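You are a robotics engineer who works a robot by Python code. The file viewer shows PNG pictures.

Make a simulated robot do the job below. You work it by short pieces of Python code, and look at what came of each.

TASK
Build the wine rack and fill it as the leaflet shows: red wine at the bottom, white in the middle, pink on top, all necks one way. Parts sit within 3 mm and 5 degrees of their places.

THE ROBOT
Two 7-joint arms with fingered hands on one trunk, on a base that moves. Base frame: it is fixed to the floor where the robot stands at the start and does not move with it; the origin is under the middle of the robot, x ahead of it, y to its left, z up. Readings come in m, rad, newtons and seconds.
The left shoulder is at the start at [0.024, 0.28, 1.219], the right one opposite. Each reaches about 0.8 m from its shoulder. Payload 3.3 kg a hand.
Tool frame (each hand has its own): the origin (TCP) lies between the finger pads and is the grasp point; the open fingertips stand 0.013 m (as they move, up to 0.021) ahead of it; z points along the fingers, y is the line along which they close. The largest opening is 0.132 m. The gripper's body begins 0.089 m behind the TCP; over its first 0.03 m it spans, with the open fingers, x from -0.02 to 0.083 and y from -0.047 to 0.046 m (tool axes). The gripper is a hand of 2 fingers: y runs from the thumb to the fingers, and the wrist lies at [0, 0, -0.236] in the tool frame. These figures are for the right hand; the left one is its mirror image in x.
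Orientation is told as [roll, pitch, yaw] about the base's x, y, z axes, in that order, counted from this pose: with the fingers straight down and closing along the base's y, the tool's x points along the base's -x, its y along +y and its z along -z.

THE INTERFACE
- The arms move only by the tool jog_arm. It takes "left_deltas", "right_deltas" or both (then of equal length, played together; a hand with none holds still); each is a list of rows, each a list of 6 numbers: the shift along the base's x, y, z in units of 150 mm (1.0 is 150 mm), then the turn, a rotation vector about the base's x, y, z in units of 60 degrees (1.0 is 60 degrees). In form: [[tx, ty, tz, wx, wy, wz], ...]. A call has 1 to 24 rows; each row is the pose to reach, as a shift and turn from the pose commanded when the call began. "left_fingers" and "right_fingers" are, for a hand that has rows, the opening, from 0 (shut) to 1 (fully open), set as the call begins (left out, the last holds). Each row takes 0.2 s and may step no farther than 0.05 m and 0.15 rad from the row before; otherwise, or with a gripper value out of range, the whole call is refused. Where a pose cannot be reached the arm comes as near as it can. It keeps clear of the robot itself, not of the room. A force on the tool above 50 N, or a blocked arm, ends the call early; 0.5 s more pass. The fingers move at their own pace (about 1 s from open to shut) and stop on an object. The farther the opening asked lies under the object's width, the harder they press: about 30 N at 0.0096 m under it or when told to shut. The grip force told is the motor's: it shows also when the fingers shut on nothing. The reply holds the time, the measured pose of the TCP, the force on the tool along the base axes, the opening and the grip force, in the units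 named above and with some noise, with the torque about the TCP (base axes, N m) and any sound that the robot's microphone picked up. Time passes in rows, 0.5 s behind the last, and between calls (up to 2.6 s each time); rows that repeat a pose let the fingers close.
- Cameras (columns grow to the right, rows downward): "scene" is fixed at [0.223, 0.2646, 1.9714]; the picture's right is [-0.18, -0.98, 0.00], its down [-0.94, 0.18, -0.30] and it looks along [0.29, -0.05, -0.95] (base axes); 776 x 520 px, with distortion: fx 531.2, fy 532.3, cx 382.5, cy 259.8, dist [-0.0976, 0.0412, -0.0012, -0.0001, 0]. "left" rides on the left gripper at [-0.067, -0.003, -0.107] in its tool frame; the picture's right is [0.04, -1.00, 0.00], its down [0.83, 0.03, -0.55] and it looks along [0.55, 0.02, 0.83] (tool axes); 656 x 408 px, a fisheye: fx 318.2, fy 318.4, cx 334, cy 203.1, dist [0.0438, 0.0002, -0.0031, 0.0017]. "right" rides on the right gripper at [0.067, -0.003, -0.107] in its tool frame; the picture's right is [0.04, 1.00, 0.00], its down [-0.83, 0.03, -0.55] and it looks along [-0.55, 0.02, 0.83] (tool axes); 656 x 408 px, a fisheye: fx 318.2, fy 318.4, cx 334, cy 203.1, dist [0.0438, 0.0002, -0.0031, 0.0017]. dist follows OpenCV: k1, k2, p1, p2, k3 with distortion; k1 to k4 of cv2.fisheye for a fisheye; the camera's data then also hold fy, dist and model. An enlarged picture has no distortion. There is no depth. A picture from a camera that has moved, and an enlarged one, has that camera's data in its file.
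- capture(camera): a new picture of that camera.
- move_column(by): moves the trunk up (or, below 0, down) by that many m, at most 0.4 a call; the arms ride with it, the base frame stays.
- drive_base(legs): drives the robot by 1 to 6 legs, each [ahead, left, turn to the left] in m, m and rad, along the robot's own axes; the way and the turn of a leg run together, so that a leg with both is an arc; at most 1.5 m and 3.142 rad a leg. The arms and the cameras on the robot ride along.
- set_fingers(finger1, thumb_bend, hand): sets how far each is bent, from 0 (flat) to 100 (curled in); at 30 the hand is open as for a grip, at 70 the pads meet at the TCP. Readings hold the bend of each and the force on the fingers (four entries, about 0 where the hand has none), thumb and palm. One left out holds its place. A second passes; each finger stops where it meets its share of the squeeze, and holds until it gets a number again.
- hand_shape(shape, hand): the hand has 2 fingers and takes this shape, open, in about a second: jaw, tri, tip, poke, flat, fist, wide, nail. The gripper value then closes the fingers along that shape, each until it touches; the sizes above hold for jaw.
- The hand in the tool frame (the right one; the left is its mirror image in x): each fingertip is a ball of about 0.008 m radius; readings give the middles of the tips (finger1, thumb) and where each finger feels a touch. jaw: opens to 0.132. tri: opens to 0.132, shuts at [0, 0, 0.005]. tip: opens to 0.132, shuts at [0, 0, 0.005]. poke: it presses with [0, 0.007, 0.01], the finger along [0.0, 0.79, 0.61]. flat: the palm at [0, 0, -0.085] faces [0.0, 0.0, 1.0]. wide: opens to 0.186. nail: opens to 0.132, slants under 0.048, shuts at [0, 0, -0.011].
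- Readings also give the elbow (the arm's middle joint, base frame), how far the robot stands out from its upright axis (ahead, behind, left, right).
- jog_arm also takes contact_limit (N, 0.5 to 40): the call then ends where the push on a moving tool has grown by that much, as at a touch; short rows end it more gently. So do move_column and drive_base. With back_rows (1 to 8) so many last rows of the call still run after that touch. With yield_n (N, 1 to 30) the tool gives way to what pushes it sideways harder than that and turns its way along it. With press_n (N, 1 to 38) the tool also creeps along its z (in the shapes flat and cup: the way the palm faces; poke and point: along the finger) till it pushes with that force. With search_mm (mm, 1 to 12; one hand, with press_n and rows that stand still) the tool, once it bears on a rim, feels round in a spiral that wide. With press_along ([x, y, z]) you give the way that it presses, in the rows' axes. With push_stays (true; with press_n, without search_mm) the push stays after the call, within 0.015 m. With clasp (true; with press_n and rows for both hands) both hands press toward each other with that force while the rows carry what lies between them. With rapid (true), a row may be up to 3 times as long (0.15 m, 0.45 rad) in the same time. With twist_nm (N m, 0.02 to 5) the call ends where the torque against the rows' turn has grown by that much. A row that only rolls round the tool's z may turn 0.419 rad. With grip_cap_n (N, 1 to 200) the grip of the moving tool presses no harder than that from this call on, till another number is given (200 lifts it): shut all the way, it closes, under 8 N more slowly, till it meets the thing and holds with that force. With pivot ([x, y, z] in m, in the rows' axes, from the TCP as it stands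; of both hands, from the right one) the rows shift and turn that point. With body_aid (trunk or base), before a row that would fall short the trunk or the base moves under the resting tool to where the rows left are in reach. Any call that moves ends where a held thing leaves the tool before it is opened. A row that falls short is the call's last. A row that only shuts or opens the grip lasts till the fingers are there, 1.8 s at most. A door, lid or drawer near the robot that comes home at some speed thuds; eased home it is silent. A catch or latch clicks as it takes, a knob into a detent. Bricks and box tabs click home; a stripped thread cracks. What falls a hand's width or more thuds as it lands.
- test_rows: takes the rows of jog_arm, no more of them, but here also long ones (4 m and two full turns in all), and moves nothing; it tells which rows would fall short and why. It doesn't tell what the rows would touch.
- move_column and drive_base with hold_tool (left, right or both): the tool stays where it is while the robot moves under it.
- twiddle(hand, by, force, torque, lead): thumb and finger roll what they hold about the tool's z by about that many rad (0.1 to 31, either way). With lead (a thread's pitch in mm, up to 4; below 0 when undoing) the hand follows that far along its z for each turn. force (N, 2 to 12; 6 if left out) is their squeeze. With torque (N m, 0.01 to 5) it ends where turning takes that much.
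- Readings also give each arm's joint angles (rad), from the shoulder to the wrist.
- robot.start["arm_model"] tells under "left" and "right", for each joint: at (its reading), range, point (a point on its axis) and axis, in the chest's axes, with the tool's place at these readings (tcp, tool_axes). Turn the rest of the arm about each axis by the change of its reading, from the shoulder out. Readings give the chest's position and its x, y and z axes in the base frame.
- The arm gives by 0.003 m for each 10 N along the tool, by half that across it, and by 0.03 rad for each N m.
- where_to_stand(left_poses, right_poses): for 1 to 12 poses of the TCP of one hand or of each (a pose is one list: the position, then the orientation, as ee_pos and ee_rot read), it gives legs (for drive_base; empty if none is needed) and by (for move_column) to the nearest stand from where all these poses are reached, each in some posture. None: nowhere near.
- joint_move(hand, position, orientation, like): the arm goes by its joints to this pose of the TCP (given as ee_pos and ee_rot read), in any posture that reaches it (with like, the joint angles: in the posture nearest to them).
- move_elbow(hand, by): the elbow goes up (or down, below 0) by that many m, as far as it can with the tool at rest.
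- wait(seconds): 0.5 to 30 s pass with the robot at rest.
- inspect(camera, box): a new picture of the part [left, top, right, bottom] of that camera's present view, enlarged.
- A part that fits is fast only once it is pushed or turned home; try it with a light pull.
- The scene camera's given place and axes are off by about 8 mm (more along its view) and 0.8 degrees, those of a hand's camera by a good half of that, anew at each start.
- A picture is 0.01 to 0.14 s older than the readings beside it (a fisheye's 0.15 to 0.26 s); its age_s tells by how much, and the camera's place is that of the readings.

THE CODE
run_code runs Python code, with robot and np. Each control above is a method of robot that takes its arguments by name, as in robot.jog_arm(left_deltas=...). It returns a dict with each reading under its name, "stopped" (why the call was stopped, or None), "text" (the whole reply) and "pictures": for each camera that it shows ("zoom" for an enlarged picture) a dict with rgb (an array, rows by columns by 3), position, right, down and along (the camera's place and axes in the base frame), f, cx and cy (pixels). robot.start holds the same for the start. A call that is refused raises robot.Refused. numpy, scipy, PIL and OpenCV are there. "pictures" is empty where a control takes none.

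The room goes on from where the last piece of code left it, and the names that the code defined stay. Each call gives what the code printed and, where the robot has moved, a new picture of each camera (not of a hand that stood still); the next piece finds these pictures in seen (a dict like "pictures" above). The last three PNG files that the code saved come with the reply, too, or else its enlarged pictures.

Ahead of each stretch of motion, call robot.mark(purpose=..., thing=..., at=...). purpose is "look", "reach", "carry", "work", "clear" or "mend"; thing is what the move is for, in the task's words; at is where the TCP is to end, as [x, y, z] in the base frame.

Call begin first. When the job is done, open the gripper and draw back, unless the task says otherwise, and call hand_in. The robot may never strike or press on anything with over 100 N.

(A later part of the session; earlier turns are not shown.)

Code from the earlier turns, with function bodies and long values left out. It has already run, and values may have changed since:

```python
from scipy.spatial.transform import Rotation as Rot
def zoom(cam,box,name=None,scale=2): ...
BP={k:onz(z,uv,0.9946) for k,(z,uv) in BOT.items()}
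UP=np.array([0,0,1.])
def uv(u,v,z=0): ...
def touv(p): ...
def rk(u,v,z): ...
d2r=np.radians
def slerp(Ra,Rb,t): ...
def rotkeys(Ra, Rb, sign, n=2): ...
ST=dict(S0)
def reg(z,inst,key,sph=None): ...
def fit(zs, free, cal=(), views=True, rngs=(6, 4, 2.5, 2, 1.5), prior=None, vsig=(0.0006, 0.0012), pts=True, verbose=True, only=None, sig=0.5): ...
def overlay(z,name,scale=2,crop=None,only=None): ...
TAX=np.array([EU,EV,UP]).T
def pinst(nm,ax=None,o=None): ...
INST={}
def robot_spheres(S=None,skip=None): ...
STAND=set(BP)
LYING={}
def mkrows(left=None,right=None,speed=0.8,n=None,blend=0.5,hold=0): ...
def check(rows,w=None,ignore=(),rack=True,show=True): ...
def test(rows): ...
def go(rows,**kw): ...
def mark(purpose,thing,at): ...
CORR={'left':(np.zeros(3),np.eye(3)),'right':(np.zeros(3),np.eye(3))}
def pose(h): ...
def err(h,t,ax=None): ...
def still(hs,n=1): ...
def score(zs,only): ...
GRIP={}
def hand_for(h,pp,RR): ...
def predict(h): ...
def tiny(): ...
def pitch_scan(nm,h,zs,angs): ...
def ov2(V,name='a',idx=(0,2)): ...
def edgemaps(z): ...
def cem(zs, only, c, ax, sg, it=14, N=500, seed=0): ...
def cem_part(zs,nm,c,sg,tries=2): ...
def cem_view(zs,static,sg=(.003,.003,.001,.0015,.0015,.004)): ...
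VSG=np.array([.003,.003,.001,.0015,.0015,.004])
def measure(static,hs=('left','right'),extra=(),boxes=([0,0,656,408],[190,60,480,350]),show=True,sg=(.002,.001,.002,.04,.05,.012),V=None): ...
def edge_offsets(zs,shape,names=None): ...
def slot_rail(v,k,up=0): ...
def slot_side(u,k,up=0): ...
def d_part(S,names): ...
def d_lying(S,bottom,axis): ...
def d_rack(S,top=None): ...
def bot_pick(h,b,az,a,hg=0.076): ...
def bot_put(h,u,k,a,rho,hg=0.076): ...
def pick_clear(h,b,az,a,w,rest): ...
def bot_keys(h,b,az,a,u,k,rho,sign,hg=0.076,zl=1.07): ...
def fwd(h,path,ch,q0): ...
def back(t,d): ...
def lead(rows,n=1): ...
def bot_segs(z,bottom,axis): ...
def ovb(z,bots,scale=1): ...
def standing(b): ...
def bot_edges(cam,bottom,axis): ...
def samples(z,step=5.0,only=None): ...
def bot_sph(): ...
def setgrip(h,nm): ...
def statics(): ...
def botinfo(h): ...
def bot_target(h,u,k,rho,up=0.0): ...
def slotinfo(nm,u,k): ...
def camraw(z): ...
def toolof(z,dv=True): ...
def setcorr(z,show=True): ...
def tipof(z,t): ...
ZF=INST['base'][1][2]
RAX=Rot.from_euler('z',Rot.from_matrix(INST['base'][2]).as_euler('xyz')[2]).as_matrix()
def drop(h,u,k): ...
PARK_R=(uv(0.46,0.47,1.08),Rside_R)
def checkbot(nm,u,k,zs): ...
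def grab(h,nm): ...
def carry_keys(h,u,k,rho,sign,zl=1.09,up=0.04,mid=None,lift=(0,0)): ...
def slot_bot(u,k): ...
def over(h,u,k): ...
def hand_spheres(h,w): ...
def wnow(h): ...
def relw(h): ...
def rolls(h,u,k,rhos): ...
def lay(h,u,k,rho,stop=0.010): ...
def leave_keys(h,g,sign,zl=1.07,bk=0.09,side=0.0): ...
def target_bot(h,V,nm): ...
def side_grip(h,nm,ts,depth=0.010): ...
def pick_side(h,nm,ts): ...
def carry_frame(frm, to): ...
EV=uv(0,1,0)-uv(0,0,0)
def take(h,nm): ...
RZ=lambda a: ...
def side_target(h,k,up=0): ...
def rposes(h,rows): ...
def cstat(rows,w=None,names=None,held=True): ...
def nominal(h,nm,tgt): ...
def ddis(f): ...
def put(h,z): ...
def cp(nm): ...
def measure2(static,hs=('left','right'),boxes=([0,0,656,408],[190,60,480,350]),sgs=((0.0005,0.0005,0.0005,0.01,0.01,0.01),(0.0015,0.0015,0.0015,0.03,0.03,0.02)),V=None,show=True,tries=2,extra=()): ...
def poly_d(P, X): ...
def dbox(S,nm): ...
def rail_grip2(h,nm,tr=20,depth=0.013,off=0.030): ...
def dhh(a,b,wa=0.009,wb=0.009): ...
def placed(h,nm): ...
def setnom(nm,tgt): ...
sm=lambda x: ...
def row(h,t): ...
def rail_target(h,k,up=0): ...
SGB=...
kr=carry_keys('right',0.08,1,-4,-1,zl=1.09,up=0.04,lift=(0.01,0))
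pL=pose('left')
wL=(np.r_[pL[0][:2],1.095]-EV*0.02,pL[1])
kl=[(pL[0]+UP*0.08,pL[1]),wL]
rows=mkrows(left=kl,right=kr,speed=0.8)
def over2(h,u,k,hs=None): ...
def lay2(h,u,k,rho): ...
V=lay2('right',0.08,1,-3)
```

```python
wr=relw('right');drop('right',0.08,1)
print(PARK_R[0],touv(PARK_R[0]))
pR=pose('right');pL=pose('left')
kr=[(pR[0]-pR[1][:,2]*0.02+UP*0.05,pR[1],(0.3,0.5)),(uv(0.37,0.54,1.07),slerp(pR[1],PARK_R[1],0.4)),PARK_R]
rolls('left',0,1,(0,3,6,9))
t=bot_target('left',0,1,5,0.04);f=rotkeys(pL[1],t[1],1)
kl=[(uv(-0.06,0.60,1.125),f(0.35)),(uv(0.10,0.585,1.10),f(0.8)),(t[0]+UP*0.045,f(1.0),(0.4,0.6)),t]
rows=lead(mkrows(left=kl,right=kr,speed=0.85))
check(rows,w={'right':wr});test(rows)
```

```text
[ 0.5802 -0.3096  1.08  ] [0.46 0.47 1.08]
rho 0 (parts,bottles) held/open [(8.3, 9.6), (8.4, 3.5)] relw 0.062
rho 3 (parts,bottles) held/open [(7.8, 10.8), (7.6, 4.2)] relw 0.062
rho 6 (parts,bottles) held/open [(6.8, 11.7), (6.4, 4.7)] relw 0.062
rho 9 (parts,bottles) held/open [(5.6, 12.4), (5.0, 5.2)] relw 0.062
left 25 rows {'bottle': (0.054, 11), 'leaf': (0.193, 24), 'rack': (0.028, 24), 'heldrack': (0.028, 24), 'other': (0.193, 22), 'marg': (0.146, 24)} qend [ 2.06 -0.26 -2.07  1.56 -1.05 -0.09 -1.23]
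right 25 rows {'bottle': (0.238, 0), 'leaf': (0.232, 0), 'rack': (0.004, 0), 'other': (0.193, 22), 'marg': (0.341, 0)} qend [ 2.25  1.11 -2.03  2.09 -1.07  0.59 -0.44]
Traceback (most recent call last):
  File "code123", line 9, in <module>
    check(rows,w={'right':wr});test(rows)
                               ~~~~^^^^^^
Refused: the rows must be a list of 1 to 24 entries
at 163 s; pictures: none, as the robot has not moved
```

```python
rows=lead(mkrows(left=kl,right=kr,n=23))
check(rows,w={'right':wr});test(rows)
D=np.array(rows['left_deltas']);print('max step',(np.linalg.norm(np.diff(D[:,:3],axis=0),axis=1)*0.15).max(),max(np.linalg.norm((Rot.from_rotvec(a[3:]*np.pi/3)*Rot.from_rotvec(b[3:]*np.pi/3).inv()).as_rotvec()) for a,b in zip(D[1:],D[:-1])))
mark('carry','white wine',bot_target('left',0,1,5)[0])
r=go(rows,right_fingers=wr/0.132+0.008)
V=over2('left',0,1)
checkbot('whFar',0.08,1,V)
ov2(V,'a',idx=(0,1))
rolls('left',0,1,(0,3,6,9))
```

```text
left 24 rows {'bottle': (0.053, 10), 'leaf': (0.193, 23), 'rack': (0.028, 23), 'heldrack': (0.028, 23), 'other': (0.193, 21), 'marg': (0.146, 23)} qend [ 2.06 -0.26 -2.07  1.56 -1.05 -0.09 -1.23]
right 24 rows {'bottle': (0.238, 0), 'leaf': (0.232, 0), 'rack': (0.004, 0), 'other': (0.193, 21), 'marg': (0.341, 0)} qend [ 2.25  1.11 -2.03  2.09 -1.07  0.59 -0.44]
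test: every row is in reach
left fingertips at the last pose, as now bent (base frame): [[0.63, 0.002, 1.006], [0.651, -0.058, 1.012]]
right fingertips at the last pose, as now bent (base frame): [[0.548, -0.316, 1.075], [0.609, -0.298, 1.075]]
max step 0.0306706613518975 0.13166896434697453
t 169.8 stopped None stand (np.float64(0.2033), np.float64(0.1422), np.float64(-0.03)) chest z 1.2537 []
  left uvz [0.206  0.6037 1.0111] F [-0.2, -0.8, -3.3] T [0.02, 0.03, 0.0] w 0.0483 grip 30.3 q [ 2.06 -0.24 -2.06  1.59 -1.07 -0.1  -1.22]
  right uvz [0.4598 0.4698 1.0779] F [-0.1, 0.6, 0.2] T [-0.02, 0.0, -0.05] w 0.0647 grip 0.0 q [ 2.26  1.11 -2.03  2.12 -1.05  0.58 -0.4 ]
  >> ["left joints allow a turn about the tool's z of: [0.349, -4.363]", "right joints allow a turn about the tool's z of: [3.316, -2.618]"]
whL [  1.3  57.3 163.9] rot deg [87.8  61.13 -1.4 ]
whL grip height 75.5 axis offset [-1.   1.1 -1.5] angle to tool 57.3 side -0.1
whL mid offset u,v,z [ 1.8 -0.2 42. ] yaw 0.5 neck-up 1.1
[[0.0009, 0.032, 0.005], [0.0001, -0.0324, 0.004]] corr [ 2.9 -1.   0.1]
whFar mid offset u,v,z [ 0.5  0.7 -1.4] yaw 0.5 neck-up -1.2
rho 0 (parts,bottles) held/open [(7.4, 9.6), (7.4, 3.4)] relw 0.062
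rho 3 (parts,bottles) held/open [(7.3, 10.7), (7.1, 4.1)] relw 0.062
rho 6 (parts,bottles) held/open [(6.2, 11.6), (5.8, 4.5)] relw 0.062
rho 9 (parts,bottles) held/open [(5.0, 12.3), (4.5, 5.0)] relw 0.062
at 170 s; pictures: scene, right, left, a.png
```

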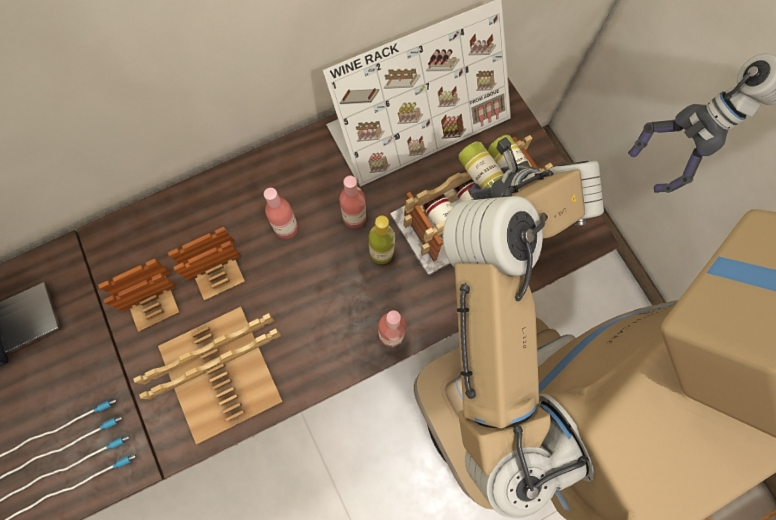

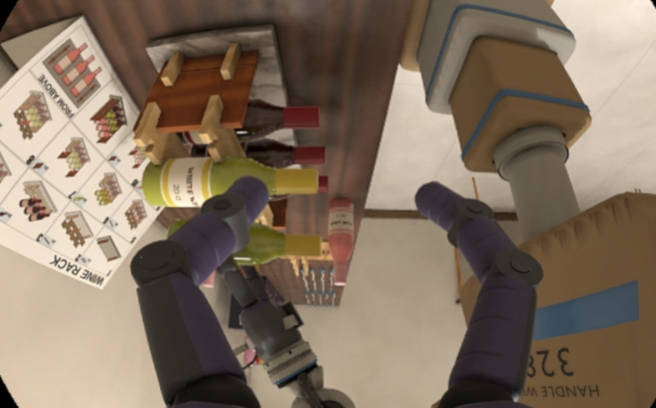

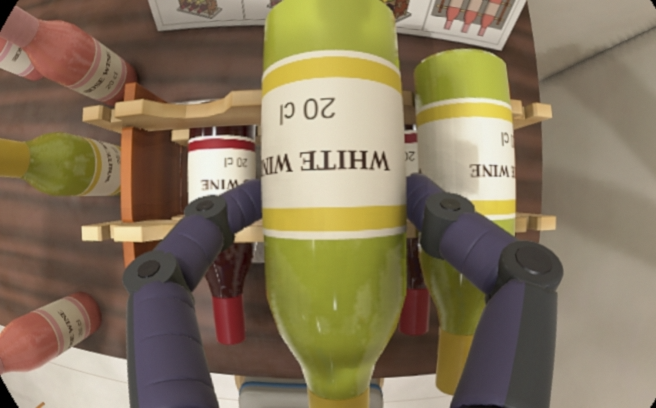

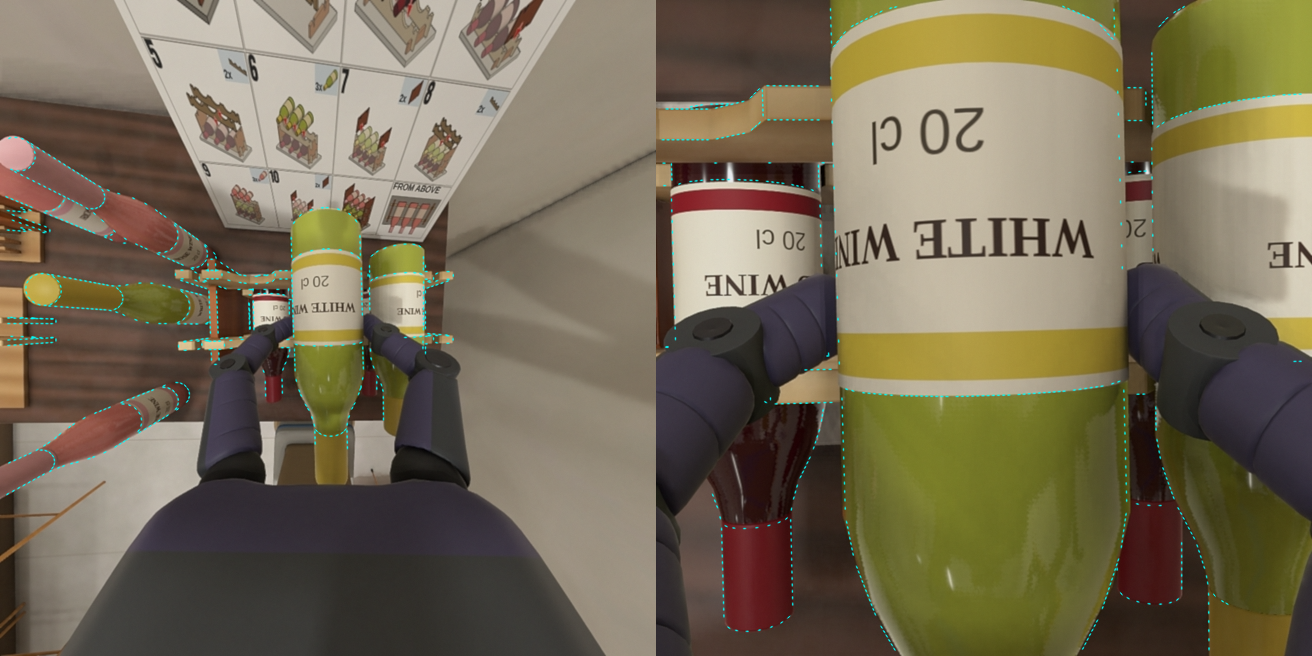

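```python
mark('carry','white wine',bot_target('left',0,1,5)[0])
V=lay2('left',0,1,5)
ov2(V,'a',idx=(0,1))
print(ST['left_finger forces'],ST['left_fingertips'])
```

```text
t 172.4 stopped stopped in row 5 (left hand): the force on the tool changed by as much as was asked; the commanded pose now lies on the row's line, as far along as the tool got stand (np.float64(0.2033), np.float64(0.1422), np.float64(-0.03)) chest z 1.255 []
  left uvz [0.2056 0.6037 0.9709] F [0.4, -1.2, -2.7] T [-0.02, 0.0, 0.02] w 0.0483 grip 29.7 q [ 1.92 -0.25 -2.09  1.57 -1.07 -0.24 -1.23]
  >> ["left joints allow a turn about the tool's z of: [0.349, -4.363]", "stopped in row 5 (left hand): the force on the tool changed by as much as was asked; the commanded pose now lies on the row's line, as far along as the tool got"]
whL [ -2.8  58.1 123. ] rot deg [89.44 60.38 -0.45]
whL grip height 75.4 axis offset [-1.1  0.9 -1.7] angle to tool 57.2 side -0.2
whL mid offset u,v,z [-2.7  0.6  0.3] yaw 0.0 neck-up 0.3
[28.1, 0.0, 0.0, 0.0, 28.9, 0.1] [[0.0009, 0.032, 0.005], [0.0001, -0.0324, 0.004]]
at 172 s; pictures: scene, left, a.png
```

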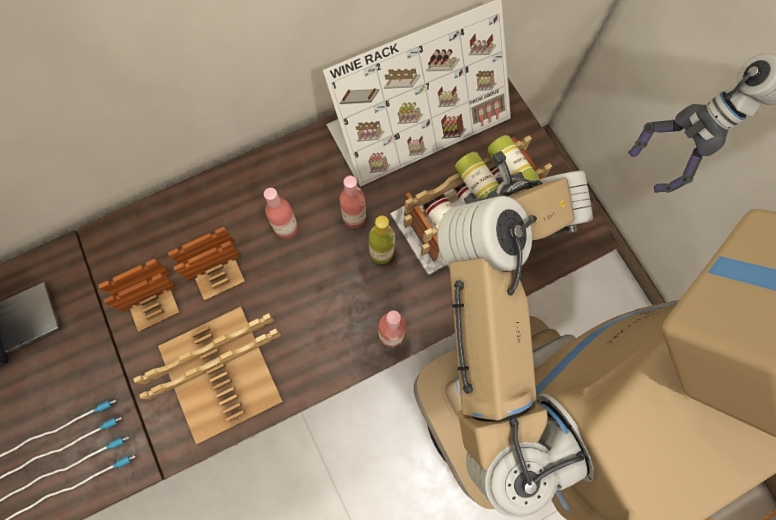

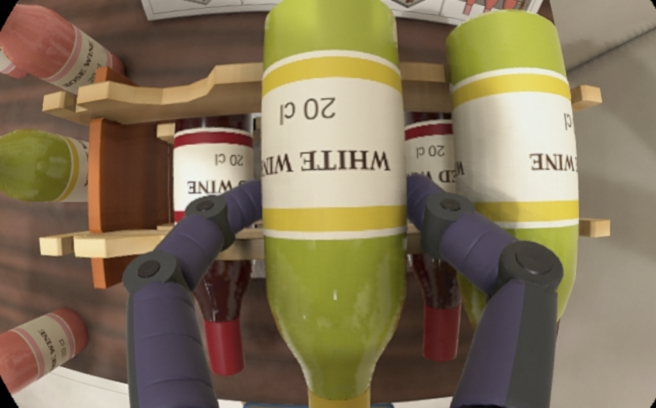

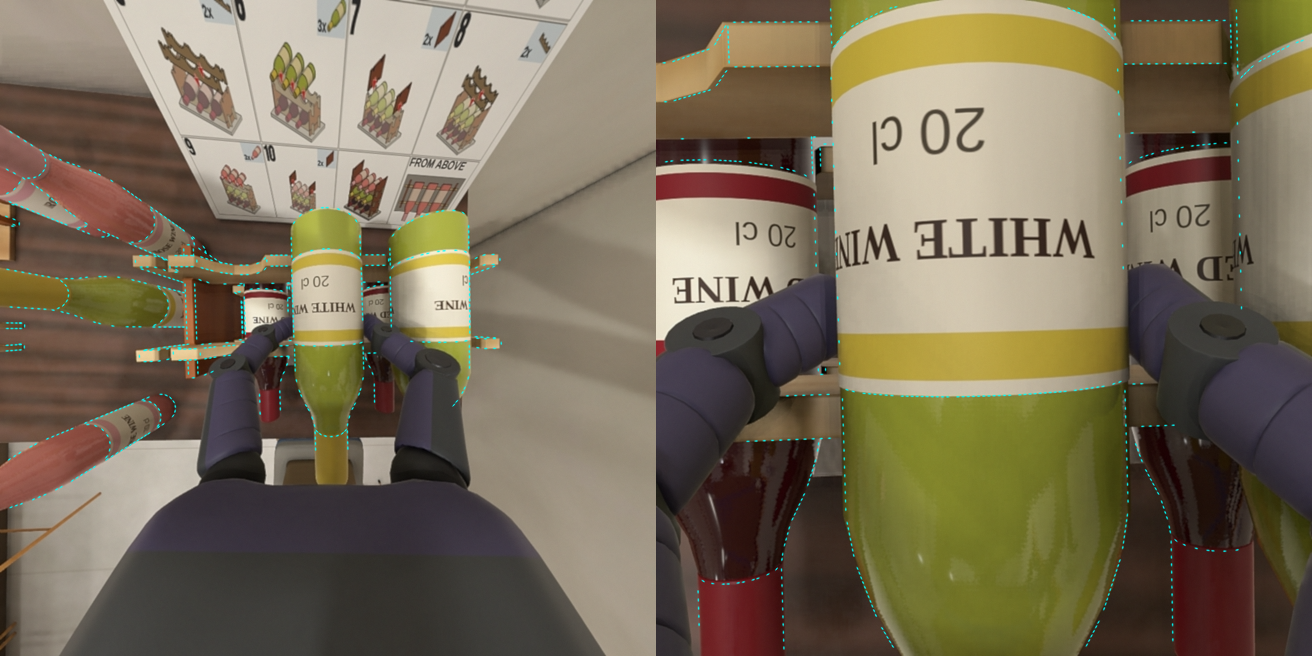

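```python
def lean(V,names,extra={},show=True):
    keep={a:cp(a) for a in list(names)+list(extra)}
    fr={a:([0.003,0.001,0.0005,0.005,0.005,0.005] if INST[a][0]=='rail' else [0.001,0.003,0.0005,0.04,0.005,0.005] if INST[a][0]=='side' else [.003,.003,.001,.01,.01,.01]) for a in names};fr.update(extra)
    fit(V,fr,views=True,vsig=VSG,rngs=(8,6,4,3,2,2),verbose=show)
    for a in fr: pinst(a,RAX,rk(0,0,ZF))
    res={a:cp(a) for a in fr}
    return keep,res
V=measure2(statics(),sgs=((0.0007,0.0007,0.0007,0.015,0.015,1e-4),),show=True)
keep,res=lean(V,['L1','R1','r4','r5','whFar'],{'whL':[.003,.003,.003,.02,.02,1e-4]})
slotinfo('whL',0,1);slotinfo('whFar',0.08,1)
for z in (V[0],V[2]): setcorr(z)
ov2(V,'a',idx=(0,1));ov2(V,'b',idx=(2,3))
```

```text
[('l', 664, 678, 0.47), ('l', 419, 477, 0.7), ('r', 169, 171, 0.48), ('r', 645, 698, 0.53)]
corr left [ 1.7 -0.6 -0.3] [-0.25  0.27 -0.14]
corr right [ 1.8  0.3 -0.3] [-0.34  0.15  0.14]
scores [0.71, [0.64, 0.62, 0.62], 0.62]
whL [ -2.6  58.  122.9] rot deg [89.11 59.22 -0.8 ]
[('l', 659, 664, 0.38), ('l', 425, 472, 0.43), ('r', 171, 171, 0.51), ('r', 663, 701, 0.42)]
L1 [-137.7    0.4   90.1] rot deg [-3.62  1.   90.27]
R1 [133.3  -0.5  90.1] rot deg [  1.94  -0.32 -90.09]
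r4 [ -1.3  37.7 116.7] rot deg [0.08 0.25 0.05]
r5 [ -0.6 -38.3 116.7] rot deg [ 0.06  0.04 -0.06]
whFar [ 78.2  58.3 125. ] rot deg [ -91.76   17.65 -179.16]
whL [ -3.   57.8 123.7] rot deg [89.47 59.05 -0.5 ]
whL mid offset u,v,z [-3.   0.3  0.9] yaw -0.0 neck-up 0.3
whFar mid offset u,v,z [-0.4  0.9  0.3] yaw 1.4 neck-up -1.7
corr left [ 1.3 -0.9  0.2] [-0.11  0.18 -0.13]
corr right [ 1.5 -0.5  0. ] [-0.23  0.11  0.11]
at 172 s; pictures: a.png, b.png
```

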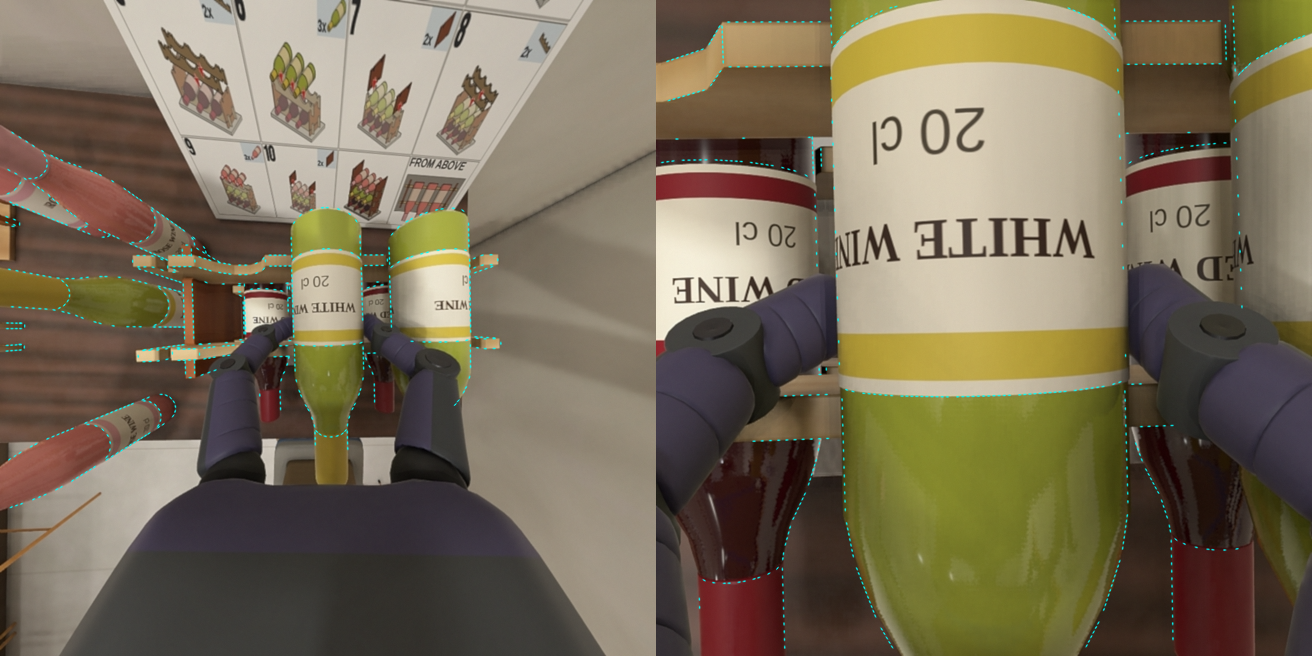

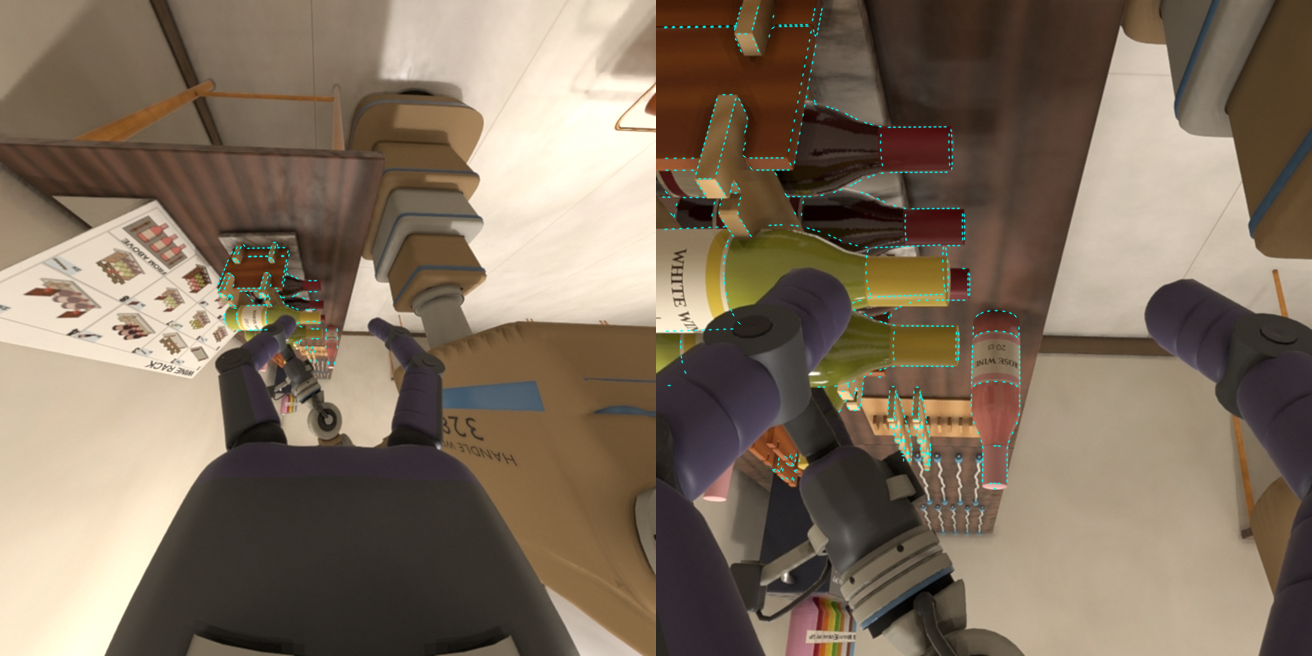

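```python
setgrip('left','whL')
for a in('L1','R1','r4','r5'): INST[a]=keep[a]
INST['whFar']=keep['whFar']
t0=bot_target('left',0,1,5,-0.002);err('left',t0,RAX)
rows=mkrows(left=[t0],n=2)
mark('carry','white wine',t0[0])
r=go(rows,contact_limit=4.5)
V=measure2(statics(),sgs=((0.0007,0.0007,0.0007,0.015,0.015,1e-4),),show=True)
keep,res=lean(V,['L1','R1','r4','r5','whFar'],{'whL':[.003,.003,.003,.02,.02,1e-4]})
slotinfo('whL',0,1);slotinfo('whFar',0.08,1)
ov2(V,'a',idx=(1,3))
for a in('L1','R1','r4','r5'): INST[a]=keep[a]
```

```text
err left [-3.   0.3  3. ] [-0.27  0.46 -0.04]
t 173.5 stopped stopped in row 2 (left hand): the force on the tool changed by as much as was asked; the commanded pose now lies on the row's line, as far along as the tool got stand (np.float64(0.2033), np.float64(0.1422), np.float64(-0.03)) chest z 1.2523 []
  left uvz [0.2072 0.6017 0.971 ] F [0.0, -0.3, -1.0] T [0.01, -0.03, -0.01] w 0.0483 grip 30.5 q [ 1.9  -0.23 -2.05  1.57 -1.1  -0.27 -1.25]
  >> ["left joints allow a turn about the tool's z of: [0.524, -4.363]", "stopped in row 2 (left hand): the force on the tool changed by as much as was asked; the commanded pose now lies on the row's line, as far along as the tool got"]
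[('l', 649, 663, 0.47), ('l', 438, 475, 0.47), ('r', 169, 174, 0.51), ('r', 654, 704, 0.46)]
corr left [ 0.5  1.4 -1. ] [-0.05  0.17 -0.08]
corr right [ 0.1  0.6 -1.4] [-0.18  0.19  0.19]
scores [0.76, [0.63, 0.63, 0.63], 0.66]
whL [ -0.7  57.8 122.7] rot deg [89.67 57.52 -0.22]
[('l', 659, 668, 0.42), ('l', 444, 475, 0.44), ('r', 172, 173, 0.47), ('r', 669, 703, 0.44)]
L1 [-136.1    0.2   90.1] rot deg [ 0.83 -0.26 89.89]
R1 [134.8  -0.4  90. ] rot deg [  0.39  -0.05 -90.12]
r4 [ -0.1  38.2 115.9] rot deg [-0.    0.3   0.08]
r5 [  0.4 -38.2 116.4] rot deg [ 0.13  0.07 -0.01]
whFar [ 79.2  57.8 125.1] rot deg [ -91.55   17.65 -179.45]
whL [ -0.8  57.6 123.4] rot deg [89.86 57.37 -0.06]
whL mid offset u,v,z [-0.7  0.1  0.5] yaw 0.1 neck-up 0.1
whFar mid offset u,v,z [0.3 0.4 0.6] yaw 1.0 neck-up -1.5
at 174 s; pictures: scene, a.png
```

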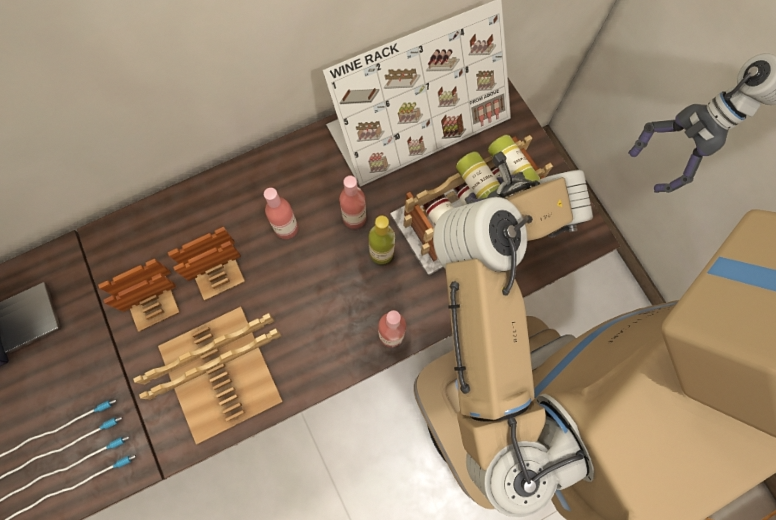

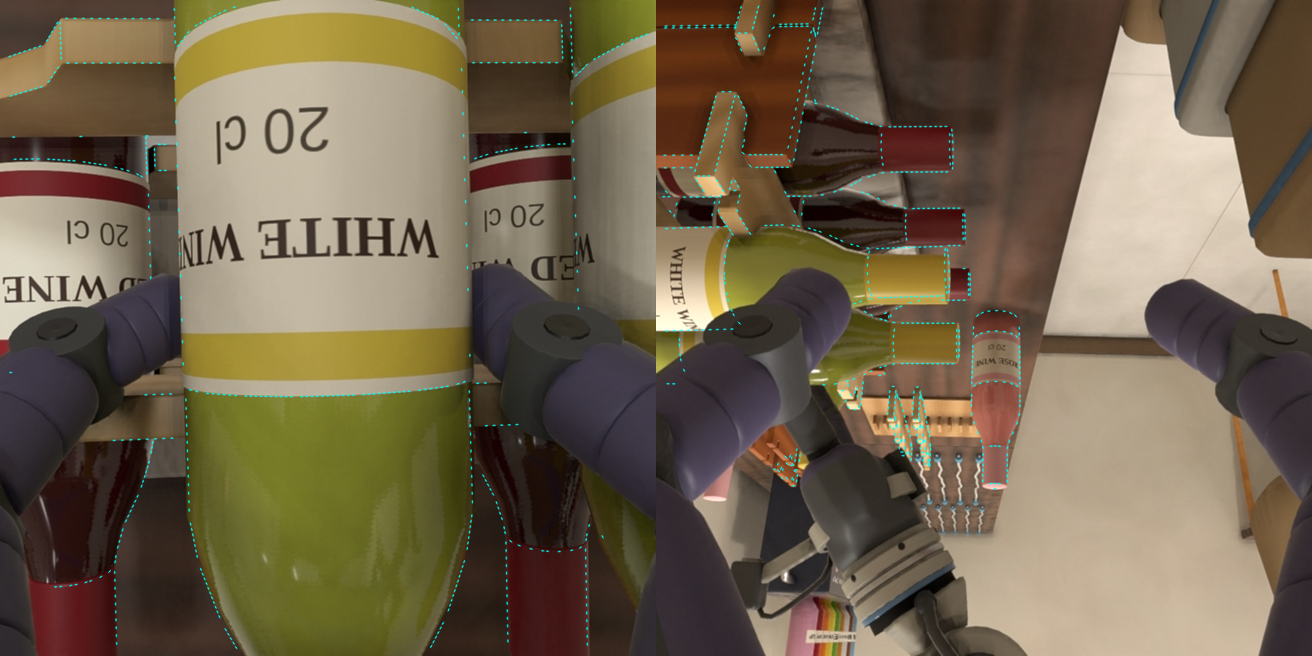

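```python
setgrip('left','whL');wr=relw('left');drop('left',0,1)
LYING['whFar']=(INST['whFar'][1].copy(),INST['whFar'][2][:,2].copy())
gL=bot_pick('left',BP['whR'],d2r(62),d2r(58),0.0755)
kl=leave_keys('left',gL,-1,zl=1.08,bk=0.085,side=-0.002)
rows=lead(mkrows(left=kl,speed=0.9))
check(rows,w={'left':wr});test(rows);print(wr)
print(np.round([touv(p) for p,R in rposes('left',rows)],3).T)
```

```text
left 24 rows {'bottle': (0.047, 23), 'leaf': (0.225, 23), 'rack': (0.004, 0), 'other': (0.198, 2), 'marg': (0.172, 0)} qend [ 1.27  1.19 -1.87  1.57 -0.16  0.52 -0.53]
test: every row is in reach
left fingertips at the last pose, as now bent (base frame): [[0.522, 0.227, 0.918], [0.567, 0.273, 0.918]]
0.0624
[[ 0.206  0.206  0.205  0.198  0.183  0.169  0.152  0.134  0.114  0.094  0.073  0.052  0.03   0.008 -0.014 -0.035 -0.056 -0.075 -0.091 -0.102 -0.098
  -0.094 -0.091 -0.09 ]
 [ 0.604  0.602  0.598  0.594  0.592  0.591  0.591  0.59   0.589  0.588  0.587  0.586  0.585  0.584  0.583  0.582  0.582  0.581  0.582  0.583  0.586
   0.588  0.59   0.591]
 [ 0.97   0.982  1.007  1.039  1.056  1.068  1.076  1.081  1.084  1.087  1.088  1.089  1.09   1.09   1.09   1.088  1.084  1.076  1.061  1.029  0.986
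   0.954  0.932  0.921]]
at 174 s; pictures: scene
```

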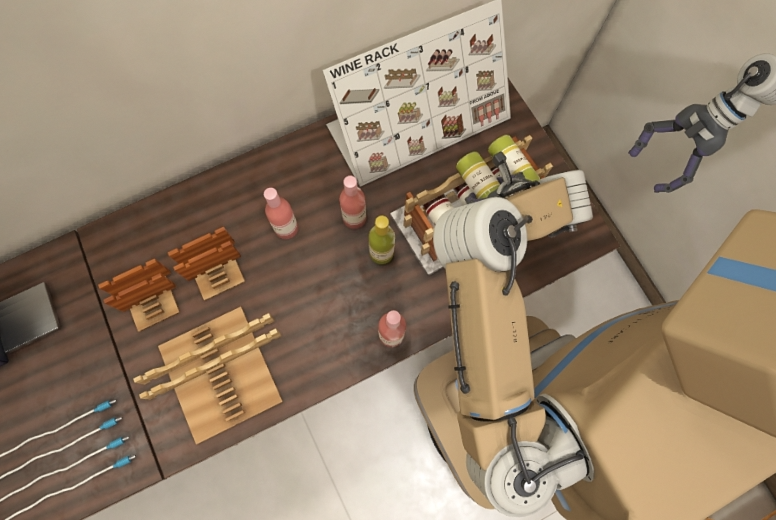

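```python
mark('clear','white wine',kl[-1][0])
r=go(rows,left_fingers=0.475)
V=measure2(statics())
bL=target_bot('left',V[:2],'whR')
zK=reg(zoom('scene',[385,135,565,285]),statics(),'s',robot_spheres())
checkbot('whL',0,1,[zK]+V[2:]);checkbot('whFar',0.08,1,[zK]+V[2:]);overlay(zK,'k',1.5)
```

```text
t 180.1 stopped None stand (np.float64(0.2033), np.float64(0.1422), np.float64(-0.03)) chest z 1.2544 []
  left uvz [-0.0897  0.5918  0.9193] F [-0.6, 0.0, -0.1] T [0.0, -0.02, 0.01] w 0.0634 grip 0.1 q [ 1.23  1.2  -1.8   1.59 -0.2   0.5  -0.56]
  >> ["left joints allow a turn about the tool's z of: [2.618, -3.665]"]
[('l', 441, 446, 0.57), ('l', 519, 527, 0.56), ('r', 171, 176, 0.41), ('r', 654, 692, 0.47)]
corr left [-0.4 -0.6 -1.2] [ 0.06 -0.04 -0.26]
corr right [ 0.7  0.2 -1.1] [-0.16  0.19  0.06]
scores [0.76, 0.67]
whR moved [-0.  0.]
whL mid offset u,v,z [-0.2  0.4  0.3] yaw -0.2 neck-up 0.1
whFar mid offset u,v,z [0.4 1.1 0.3] yaw 0.5 neck-up -1.5
at 180 s; pictures: scene, left, k.png
```

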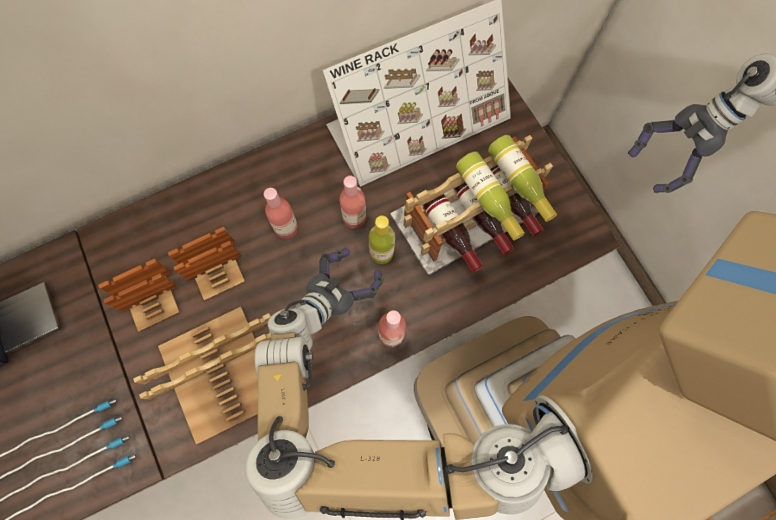

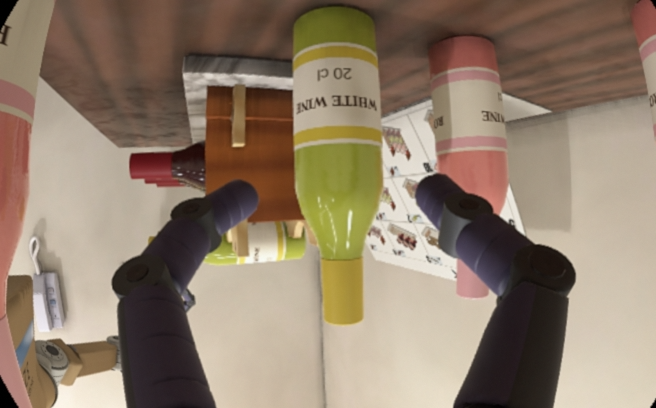

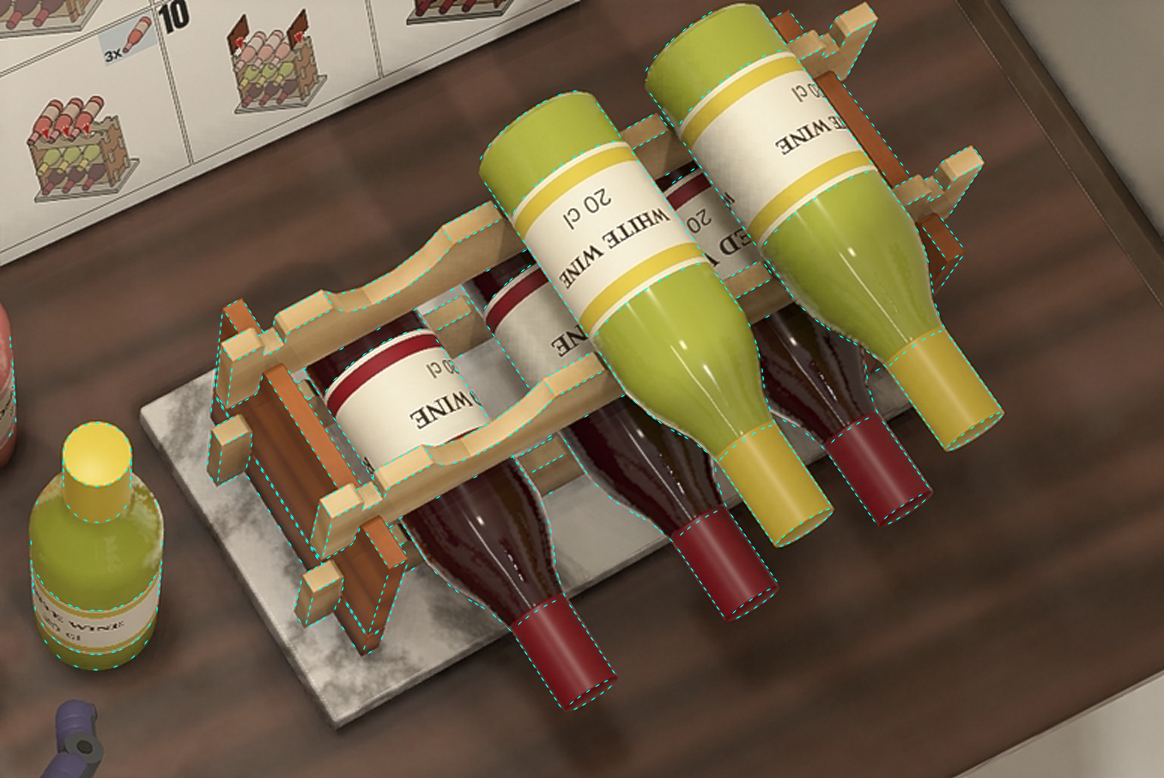

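```python
def pickbot(h,nm,b,az,thing,a=58):
    g=bot_pick(h,b,d2r(az),d2r(a),0.0755)
    rows=mkrows(**{h:[back(g,0.04),g]},speed=0.6)
    check(rows,w={h:0.078},ignore=[nm])
    mark('reach',thing,g[0])
    r=go(rows,**({h+'_fingers':0.59} if ST[h+'_width']<0.074 else {}));err(h,g)
    if r['stopped'] is None and max(ST[h+'_finger forces'])<1:
        r=go(still((h,),1),**{h+'_fingers':0});STAND.discard(nm);setgrip(h,nm)
        V=measure2(statics(),hs=(h,),sgs=SGB,show=False);botinfo(h);print(ST[h+'_fingertips']);return V
V=pickbot('left','whR',bL,62,'white wine');tiny()
rolls('left',-0.08,1,(0,3,6,9))
kl=carry_keys('left',-0.08,1,5,1,zl=1.09,up=0.04,lift=(-0.005,-0.005))
rows=mkrows(left=kl,speed=0.85);check(rows);test(rows)
```

```text
left 4 rows {'bottle': (0.027, 3), 'leaf': (0.148, 3), 'rack': (0.045, 3), 'other': (0.488, 3), 'marg': (0.77, 0)} qend [ 1.13  0.94 -1.78  1.41 -0.11  0.42 -0.52]
t 181.5 stopped None stand (np.float64(0.2033), np.float64(0.1422), np.float64(-0.03)) chest z 1.2544 []
  left uvz [-0.0263  0.6246  0.8768] F [-0.6, 0.5, 0.4] T [0.0, -0.02, 0.02] w 0.0751 grip 0.0 q [ 1.13  0.96 -1.77  1.44 -0.13  0.4  -0.52]
  >> ["left joints allow a turn about the tool's z of: [2.793, -4.363]"]
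err left [-0.2  0.1  0.6] [-0.17 -0.14  0.04]
t 183.8 stopped None stand (np.float64(0.2033), np.float64(0.1422), np.float64(-0.03)) chest z 1.2543 []
  left uvz [-0.0266  0.6245  0.877 ] F [0.3, -0.7, -0.1] T [-0.01, -0.04, 0.01] w 0.0487 grip 29.5 q [ 1.13  0.96 -1.77  1.44 -0.13  0.4  -0.52]
  >> ["left joints allow a turn about the tool's z of: [2.793, -4.363]"]
whR [-228.1   15.7  -46.4] rot deg [ 0.86  0.36 70.32]
whR grip height 75.5 axis offset [0.  0.3 0.1] angle to tool 58.7 side 0.3
[[0.0, 0.0317, 0.0049], [0.0004, -0.032, 0.004]]
rho 0 (parts,bottles) held/open [(8.9, 9.6), (8.9, 3.5)] relw 0.062
rho 3 (parts,bottles) held/open [(8.1, 10.9), (7.9, 4.3)] relw 0.062
rho 6 (parts,bottles) held/open [(7.2, 11.9), (6.8, 4.9)] relw 0.062
rho 9 (parts,bottles) held/open [(6.1, 12.7), (5.5, 5.4)] relw 0.062
left 24 rows {'bottle': (0.04, 0), 'leaf': (0.148, 0), 'rack': (0.028, 23), 'heldrack': (0.028, 23), 'other': (0.274, 22), 'marg': (0.366, 21)} qend [ 2.05  0.04 -2.06  1.85 -1.07 -0.23 -1.26]
test: every row is in reach
left fingertips at the last pose, as now bent (base frame): [[0.602, 0.077, 1.006], [0.624, 0.017, 1.012]]
at 184 s; pictures: scene, left, tiny.png
```

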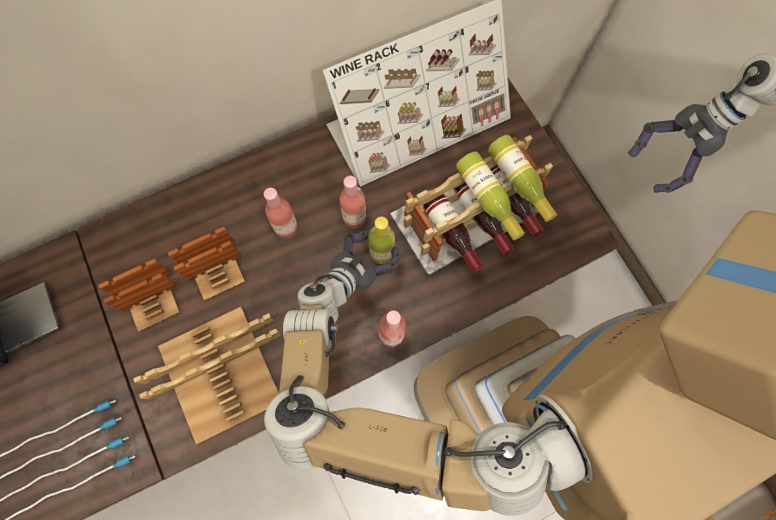

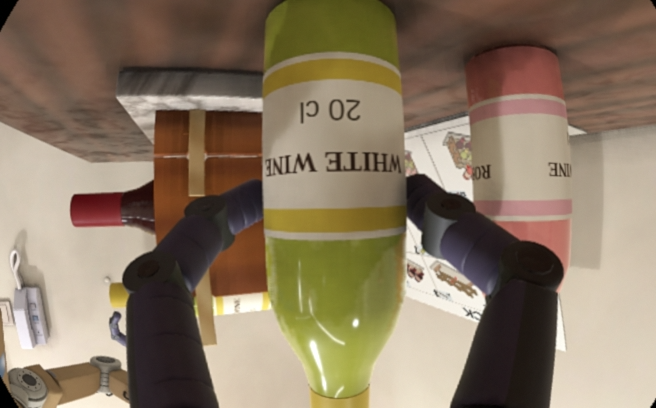

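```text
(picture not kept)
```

```python
mark('carry','white wine',bot_target('left',-0.08,1,5)[0])
r=go(rows)
V=over2('left',-0.08,1,hs=('left','right'))
V=over2('left',-0.08,1,hs=('left','right'))
ov2(V,'a',idx=(1,3))
```

```text
t 189.1 stopped None stand (np.float64(0.2033), np.float64(0.1422), np.float64(-0.03)) chest z 1.2535 []
  left uvz [0.1276 0.5996 1.0112] F [-0.2, -0.4, -3.5] T [0.01, -0.01, 0.02] w 0.0487 grip 29.9 q [ 2.04  0.04 -2.02  1.86 -1.12 -0.22 -1.25]
  >> ["left joints allow a turn about the tool's z of: [1.92, -4.363]"]
whR [-80.   57.7 163.8] rot deg [88.06 38.63 -0.97]
whR grip height 75.7 axis offset [-0.2  1.5 -0.2] angle to tool 57.7 side 0.1
whR mid offset u,v,z [ 0.2  0.2 42.4] yaw 0.2 neck-up 1.5
[[0.0002, 0.0327, 0.0053], [0.0004, -0.032, 0.004]] corr [0.7 0.2 2.2]
whR [-80.   57.7 163.8] rot deg [88.06 37.33 -0.96]
whR grip height 75.7 axis offset [-0.1  1.5 -0.2] angle to tool 57.7 side 0.1
whR mid offset u,v,z [ 0.2  0.2 42.4] yaw 0.2 neck-up 1.5
[[0.0002, 0.0327, 0.0053], [0.0004, -0.032, 0.004]] corr [0.7 0.2 2.2]
at 189 s; pictures: scene, left, a.png
```

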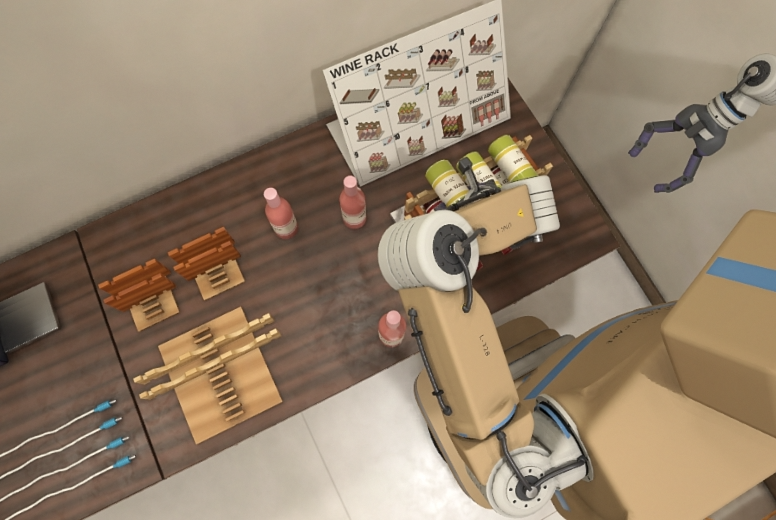

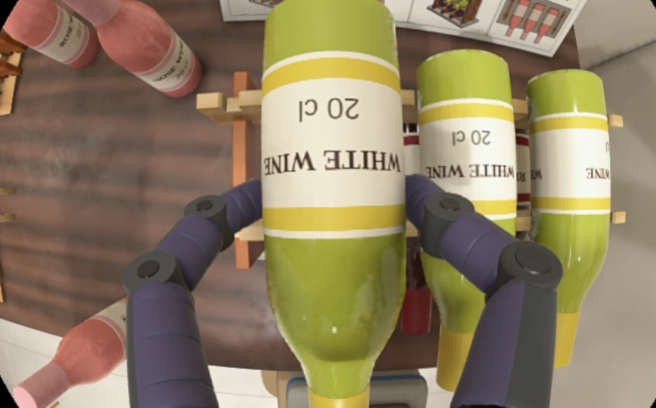

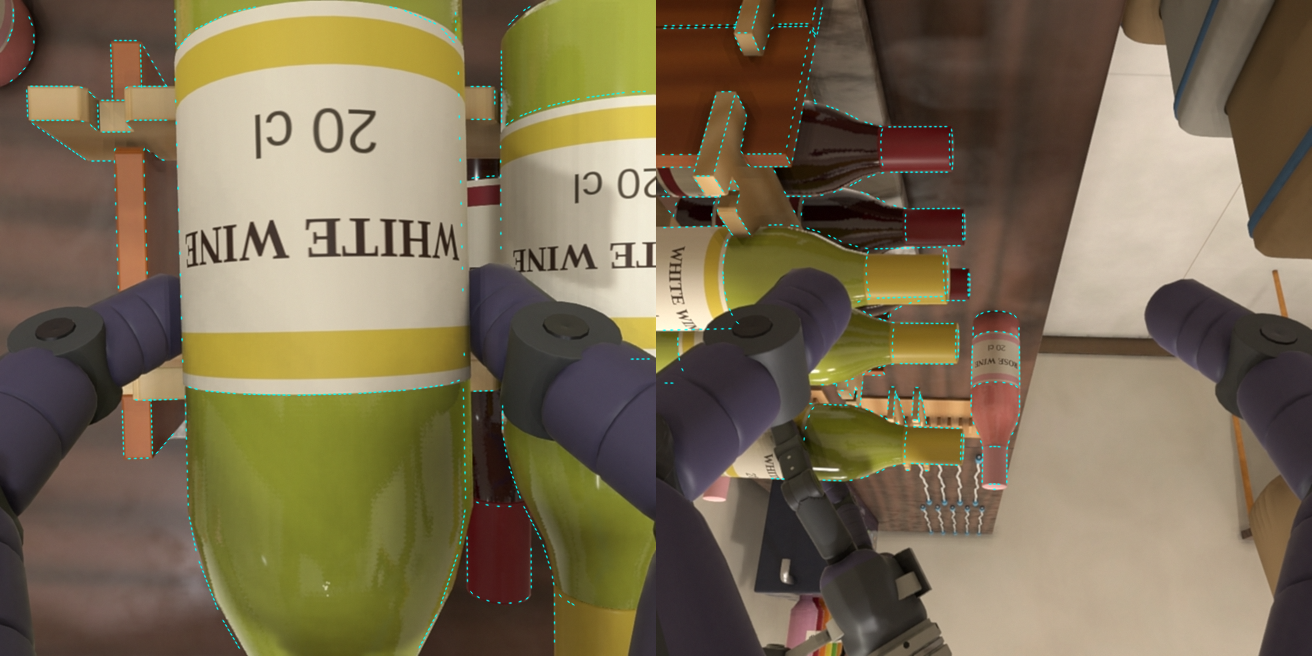

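```python
mark('carry','white wine',bot_target('left',-0.08,1,5)[0])
V=lay2('left',-0.08,1,5)
V=measure2(statics(),sgs=((0.0007,0.0007,0.0007,0.015,0.015,1e-4),),show=False)
keep,res=lean(V,['L1','R1','r4','r5','whFar','whL'],{'whR':[.003,.003,.003,.02,.02,1e-4]})
slotinfo('whR',-0.08,1);slotinfo('whL',0,1);slotinfo('whFar',0.08,1)
ov2(V,'a',idx=(1,3))
for a in('L1','R1','r4','r5'): INST[a]=keep[a]
print(ST['left_finger forces'],ST['left_fingertips'])
```

```text
t 191.7 stopped stopped in row 5 (left hand): the force on the tool changed by as much as was asked; the commanded pose now lies on the row's line, as far along as the tool got stand (np.float64(0.2033), np.float64(0.1422), np.float64(-0.03)) chest z 1.2534 []
  left uvz [0.1276 0.5986 0.9743] F [-0.6, 0.8, -1.2] T [-0.02, -0.07, -0.01] w 0.0487 grip 30.1 q [ 1.94  0.02 -2.09  1.86 -1.06 -0.36 -1.24]
  >> ["left joints allow a turn about the tool's z of: [1.92, -4.363]", "stopped in row 5 (left hand): the force on the tool changed by as much as was asked; the commanded pose now lies on the row's line, as far along as the tool got"]
whR [-80.7  56.8 122.4] rot deg [90.25 35.69  0.48]
whR grip height 75.6 axis offset [-0.4  1.4 -0.6] angle to tool 58.1 side 0.1
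whR mid offset u,v,z [-0.3 -0.7 -0.8] yaw 0.3 neck-up -0.2
whR [-80.6  56.8 122.3] rot deg [90.08 35.21  0.35]
[('l', 707, 723, 0.46), ('l', 502, 517, 0.37), ('r', 168, 173, 0.45), ('r', 695, 729, 0.42)]
L1 [-135.5   -0.1   90. ] rot deg [-0.09 -0.08 89.84]
R1 [135.   -0.3  90.1] rot deg [  0.39  -0.05 -90.11]
r4 [ -0.2  38.6 115.5] rot deg [-0.24  0.07  0.02]
r5 [  0.4 -37.9 115.8] rot deg [-0.02 -0.16 -0.03]
whFar [ 79.4  58.6 124.9] rot deg [ -91.27   17.65 -179.19]
whL [ -0.9  57.6 124. ] rot deg [90.   57.35  0.35]
whR [-80.8  57.1 123.1] rot deg [89.92 34.95  0.26]
whR mid offset u,v,z [-0.5 -0.4  0.1] yaw 0.3 neck-up 0.1
whL mid offset u,v,z [-0.5  0.1  1. ] yaw 0.3 neck-up -0.0
whFar mid offset u,v,z [0.6 1.1 0.6] yaw 1.2 neck-up -1.2
[28.5, 0.1, 0.1, 0.1, 28.1, 0.0] [[0.0002, 0.0327, 0.0053], [0.0003, -0.0311, 0.0038]]
at 192 s; pictures: scene, left, a.png
```

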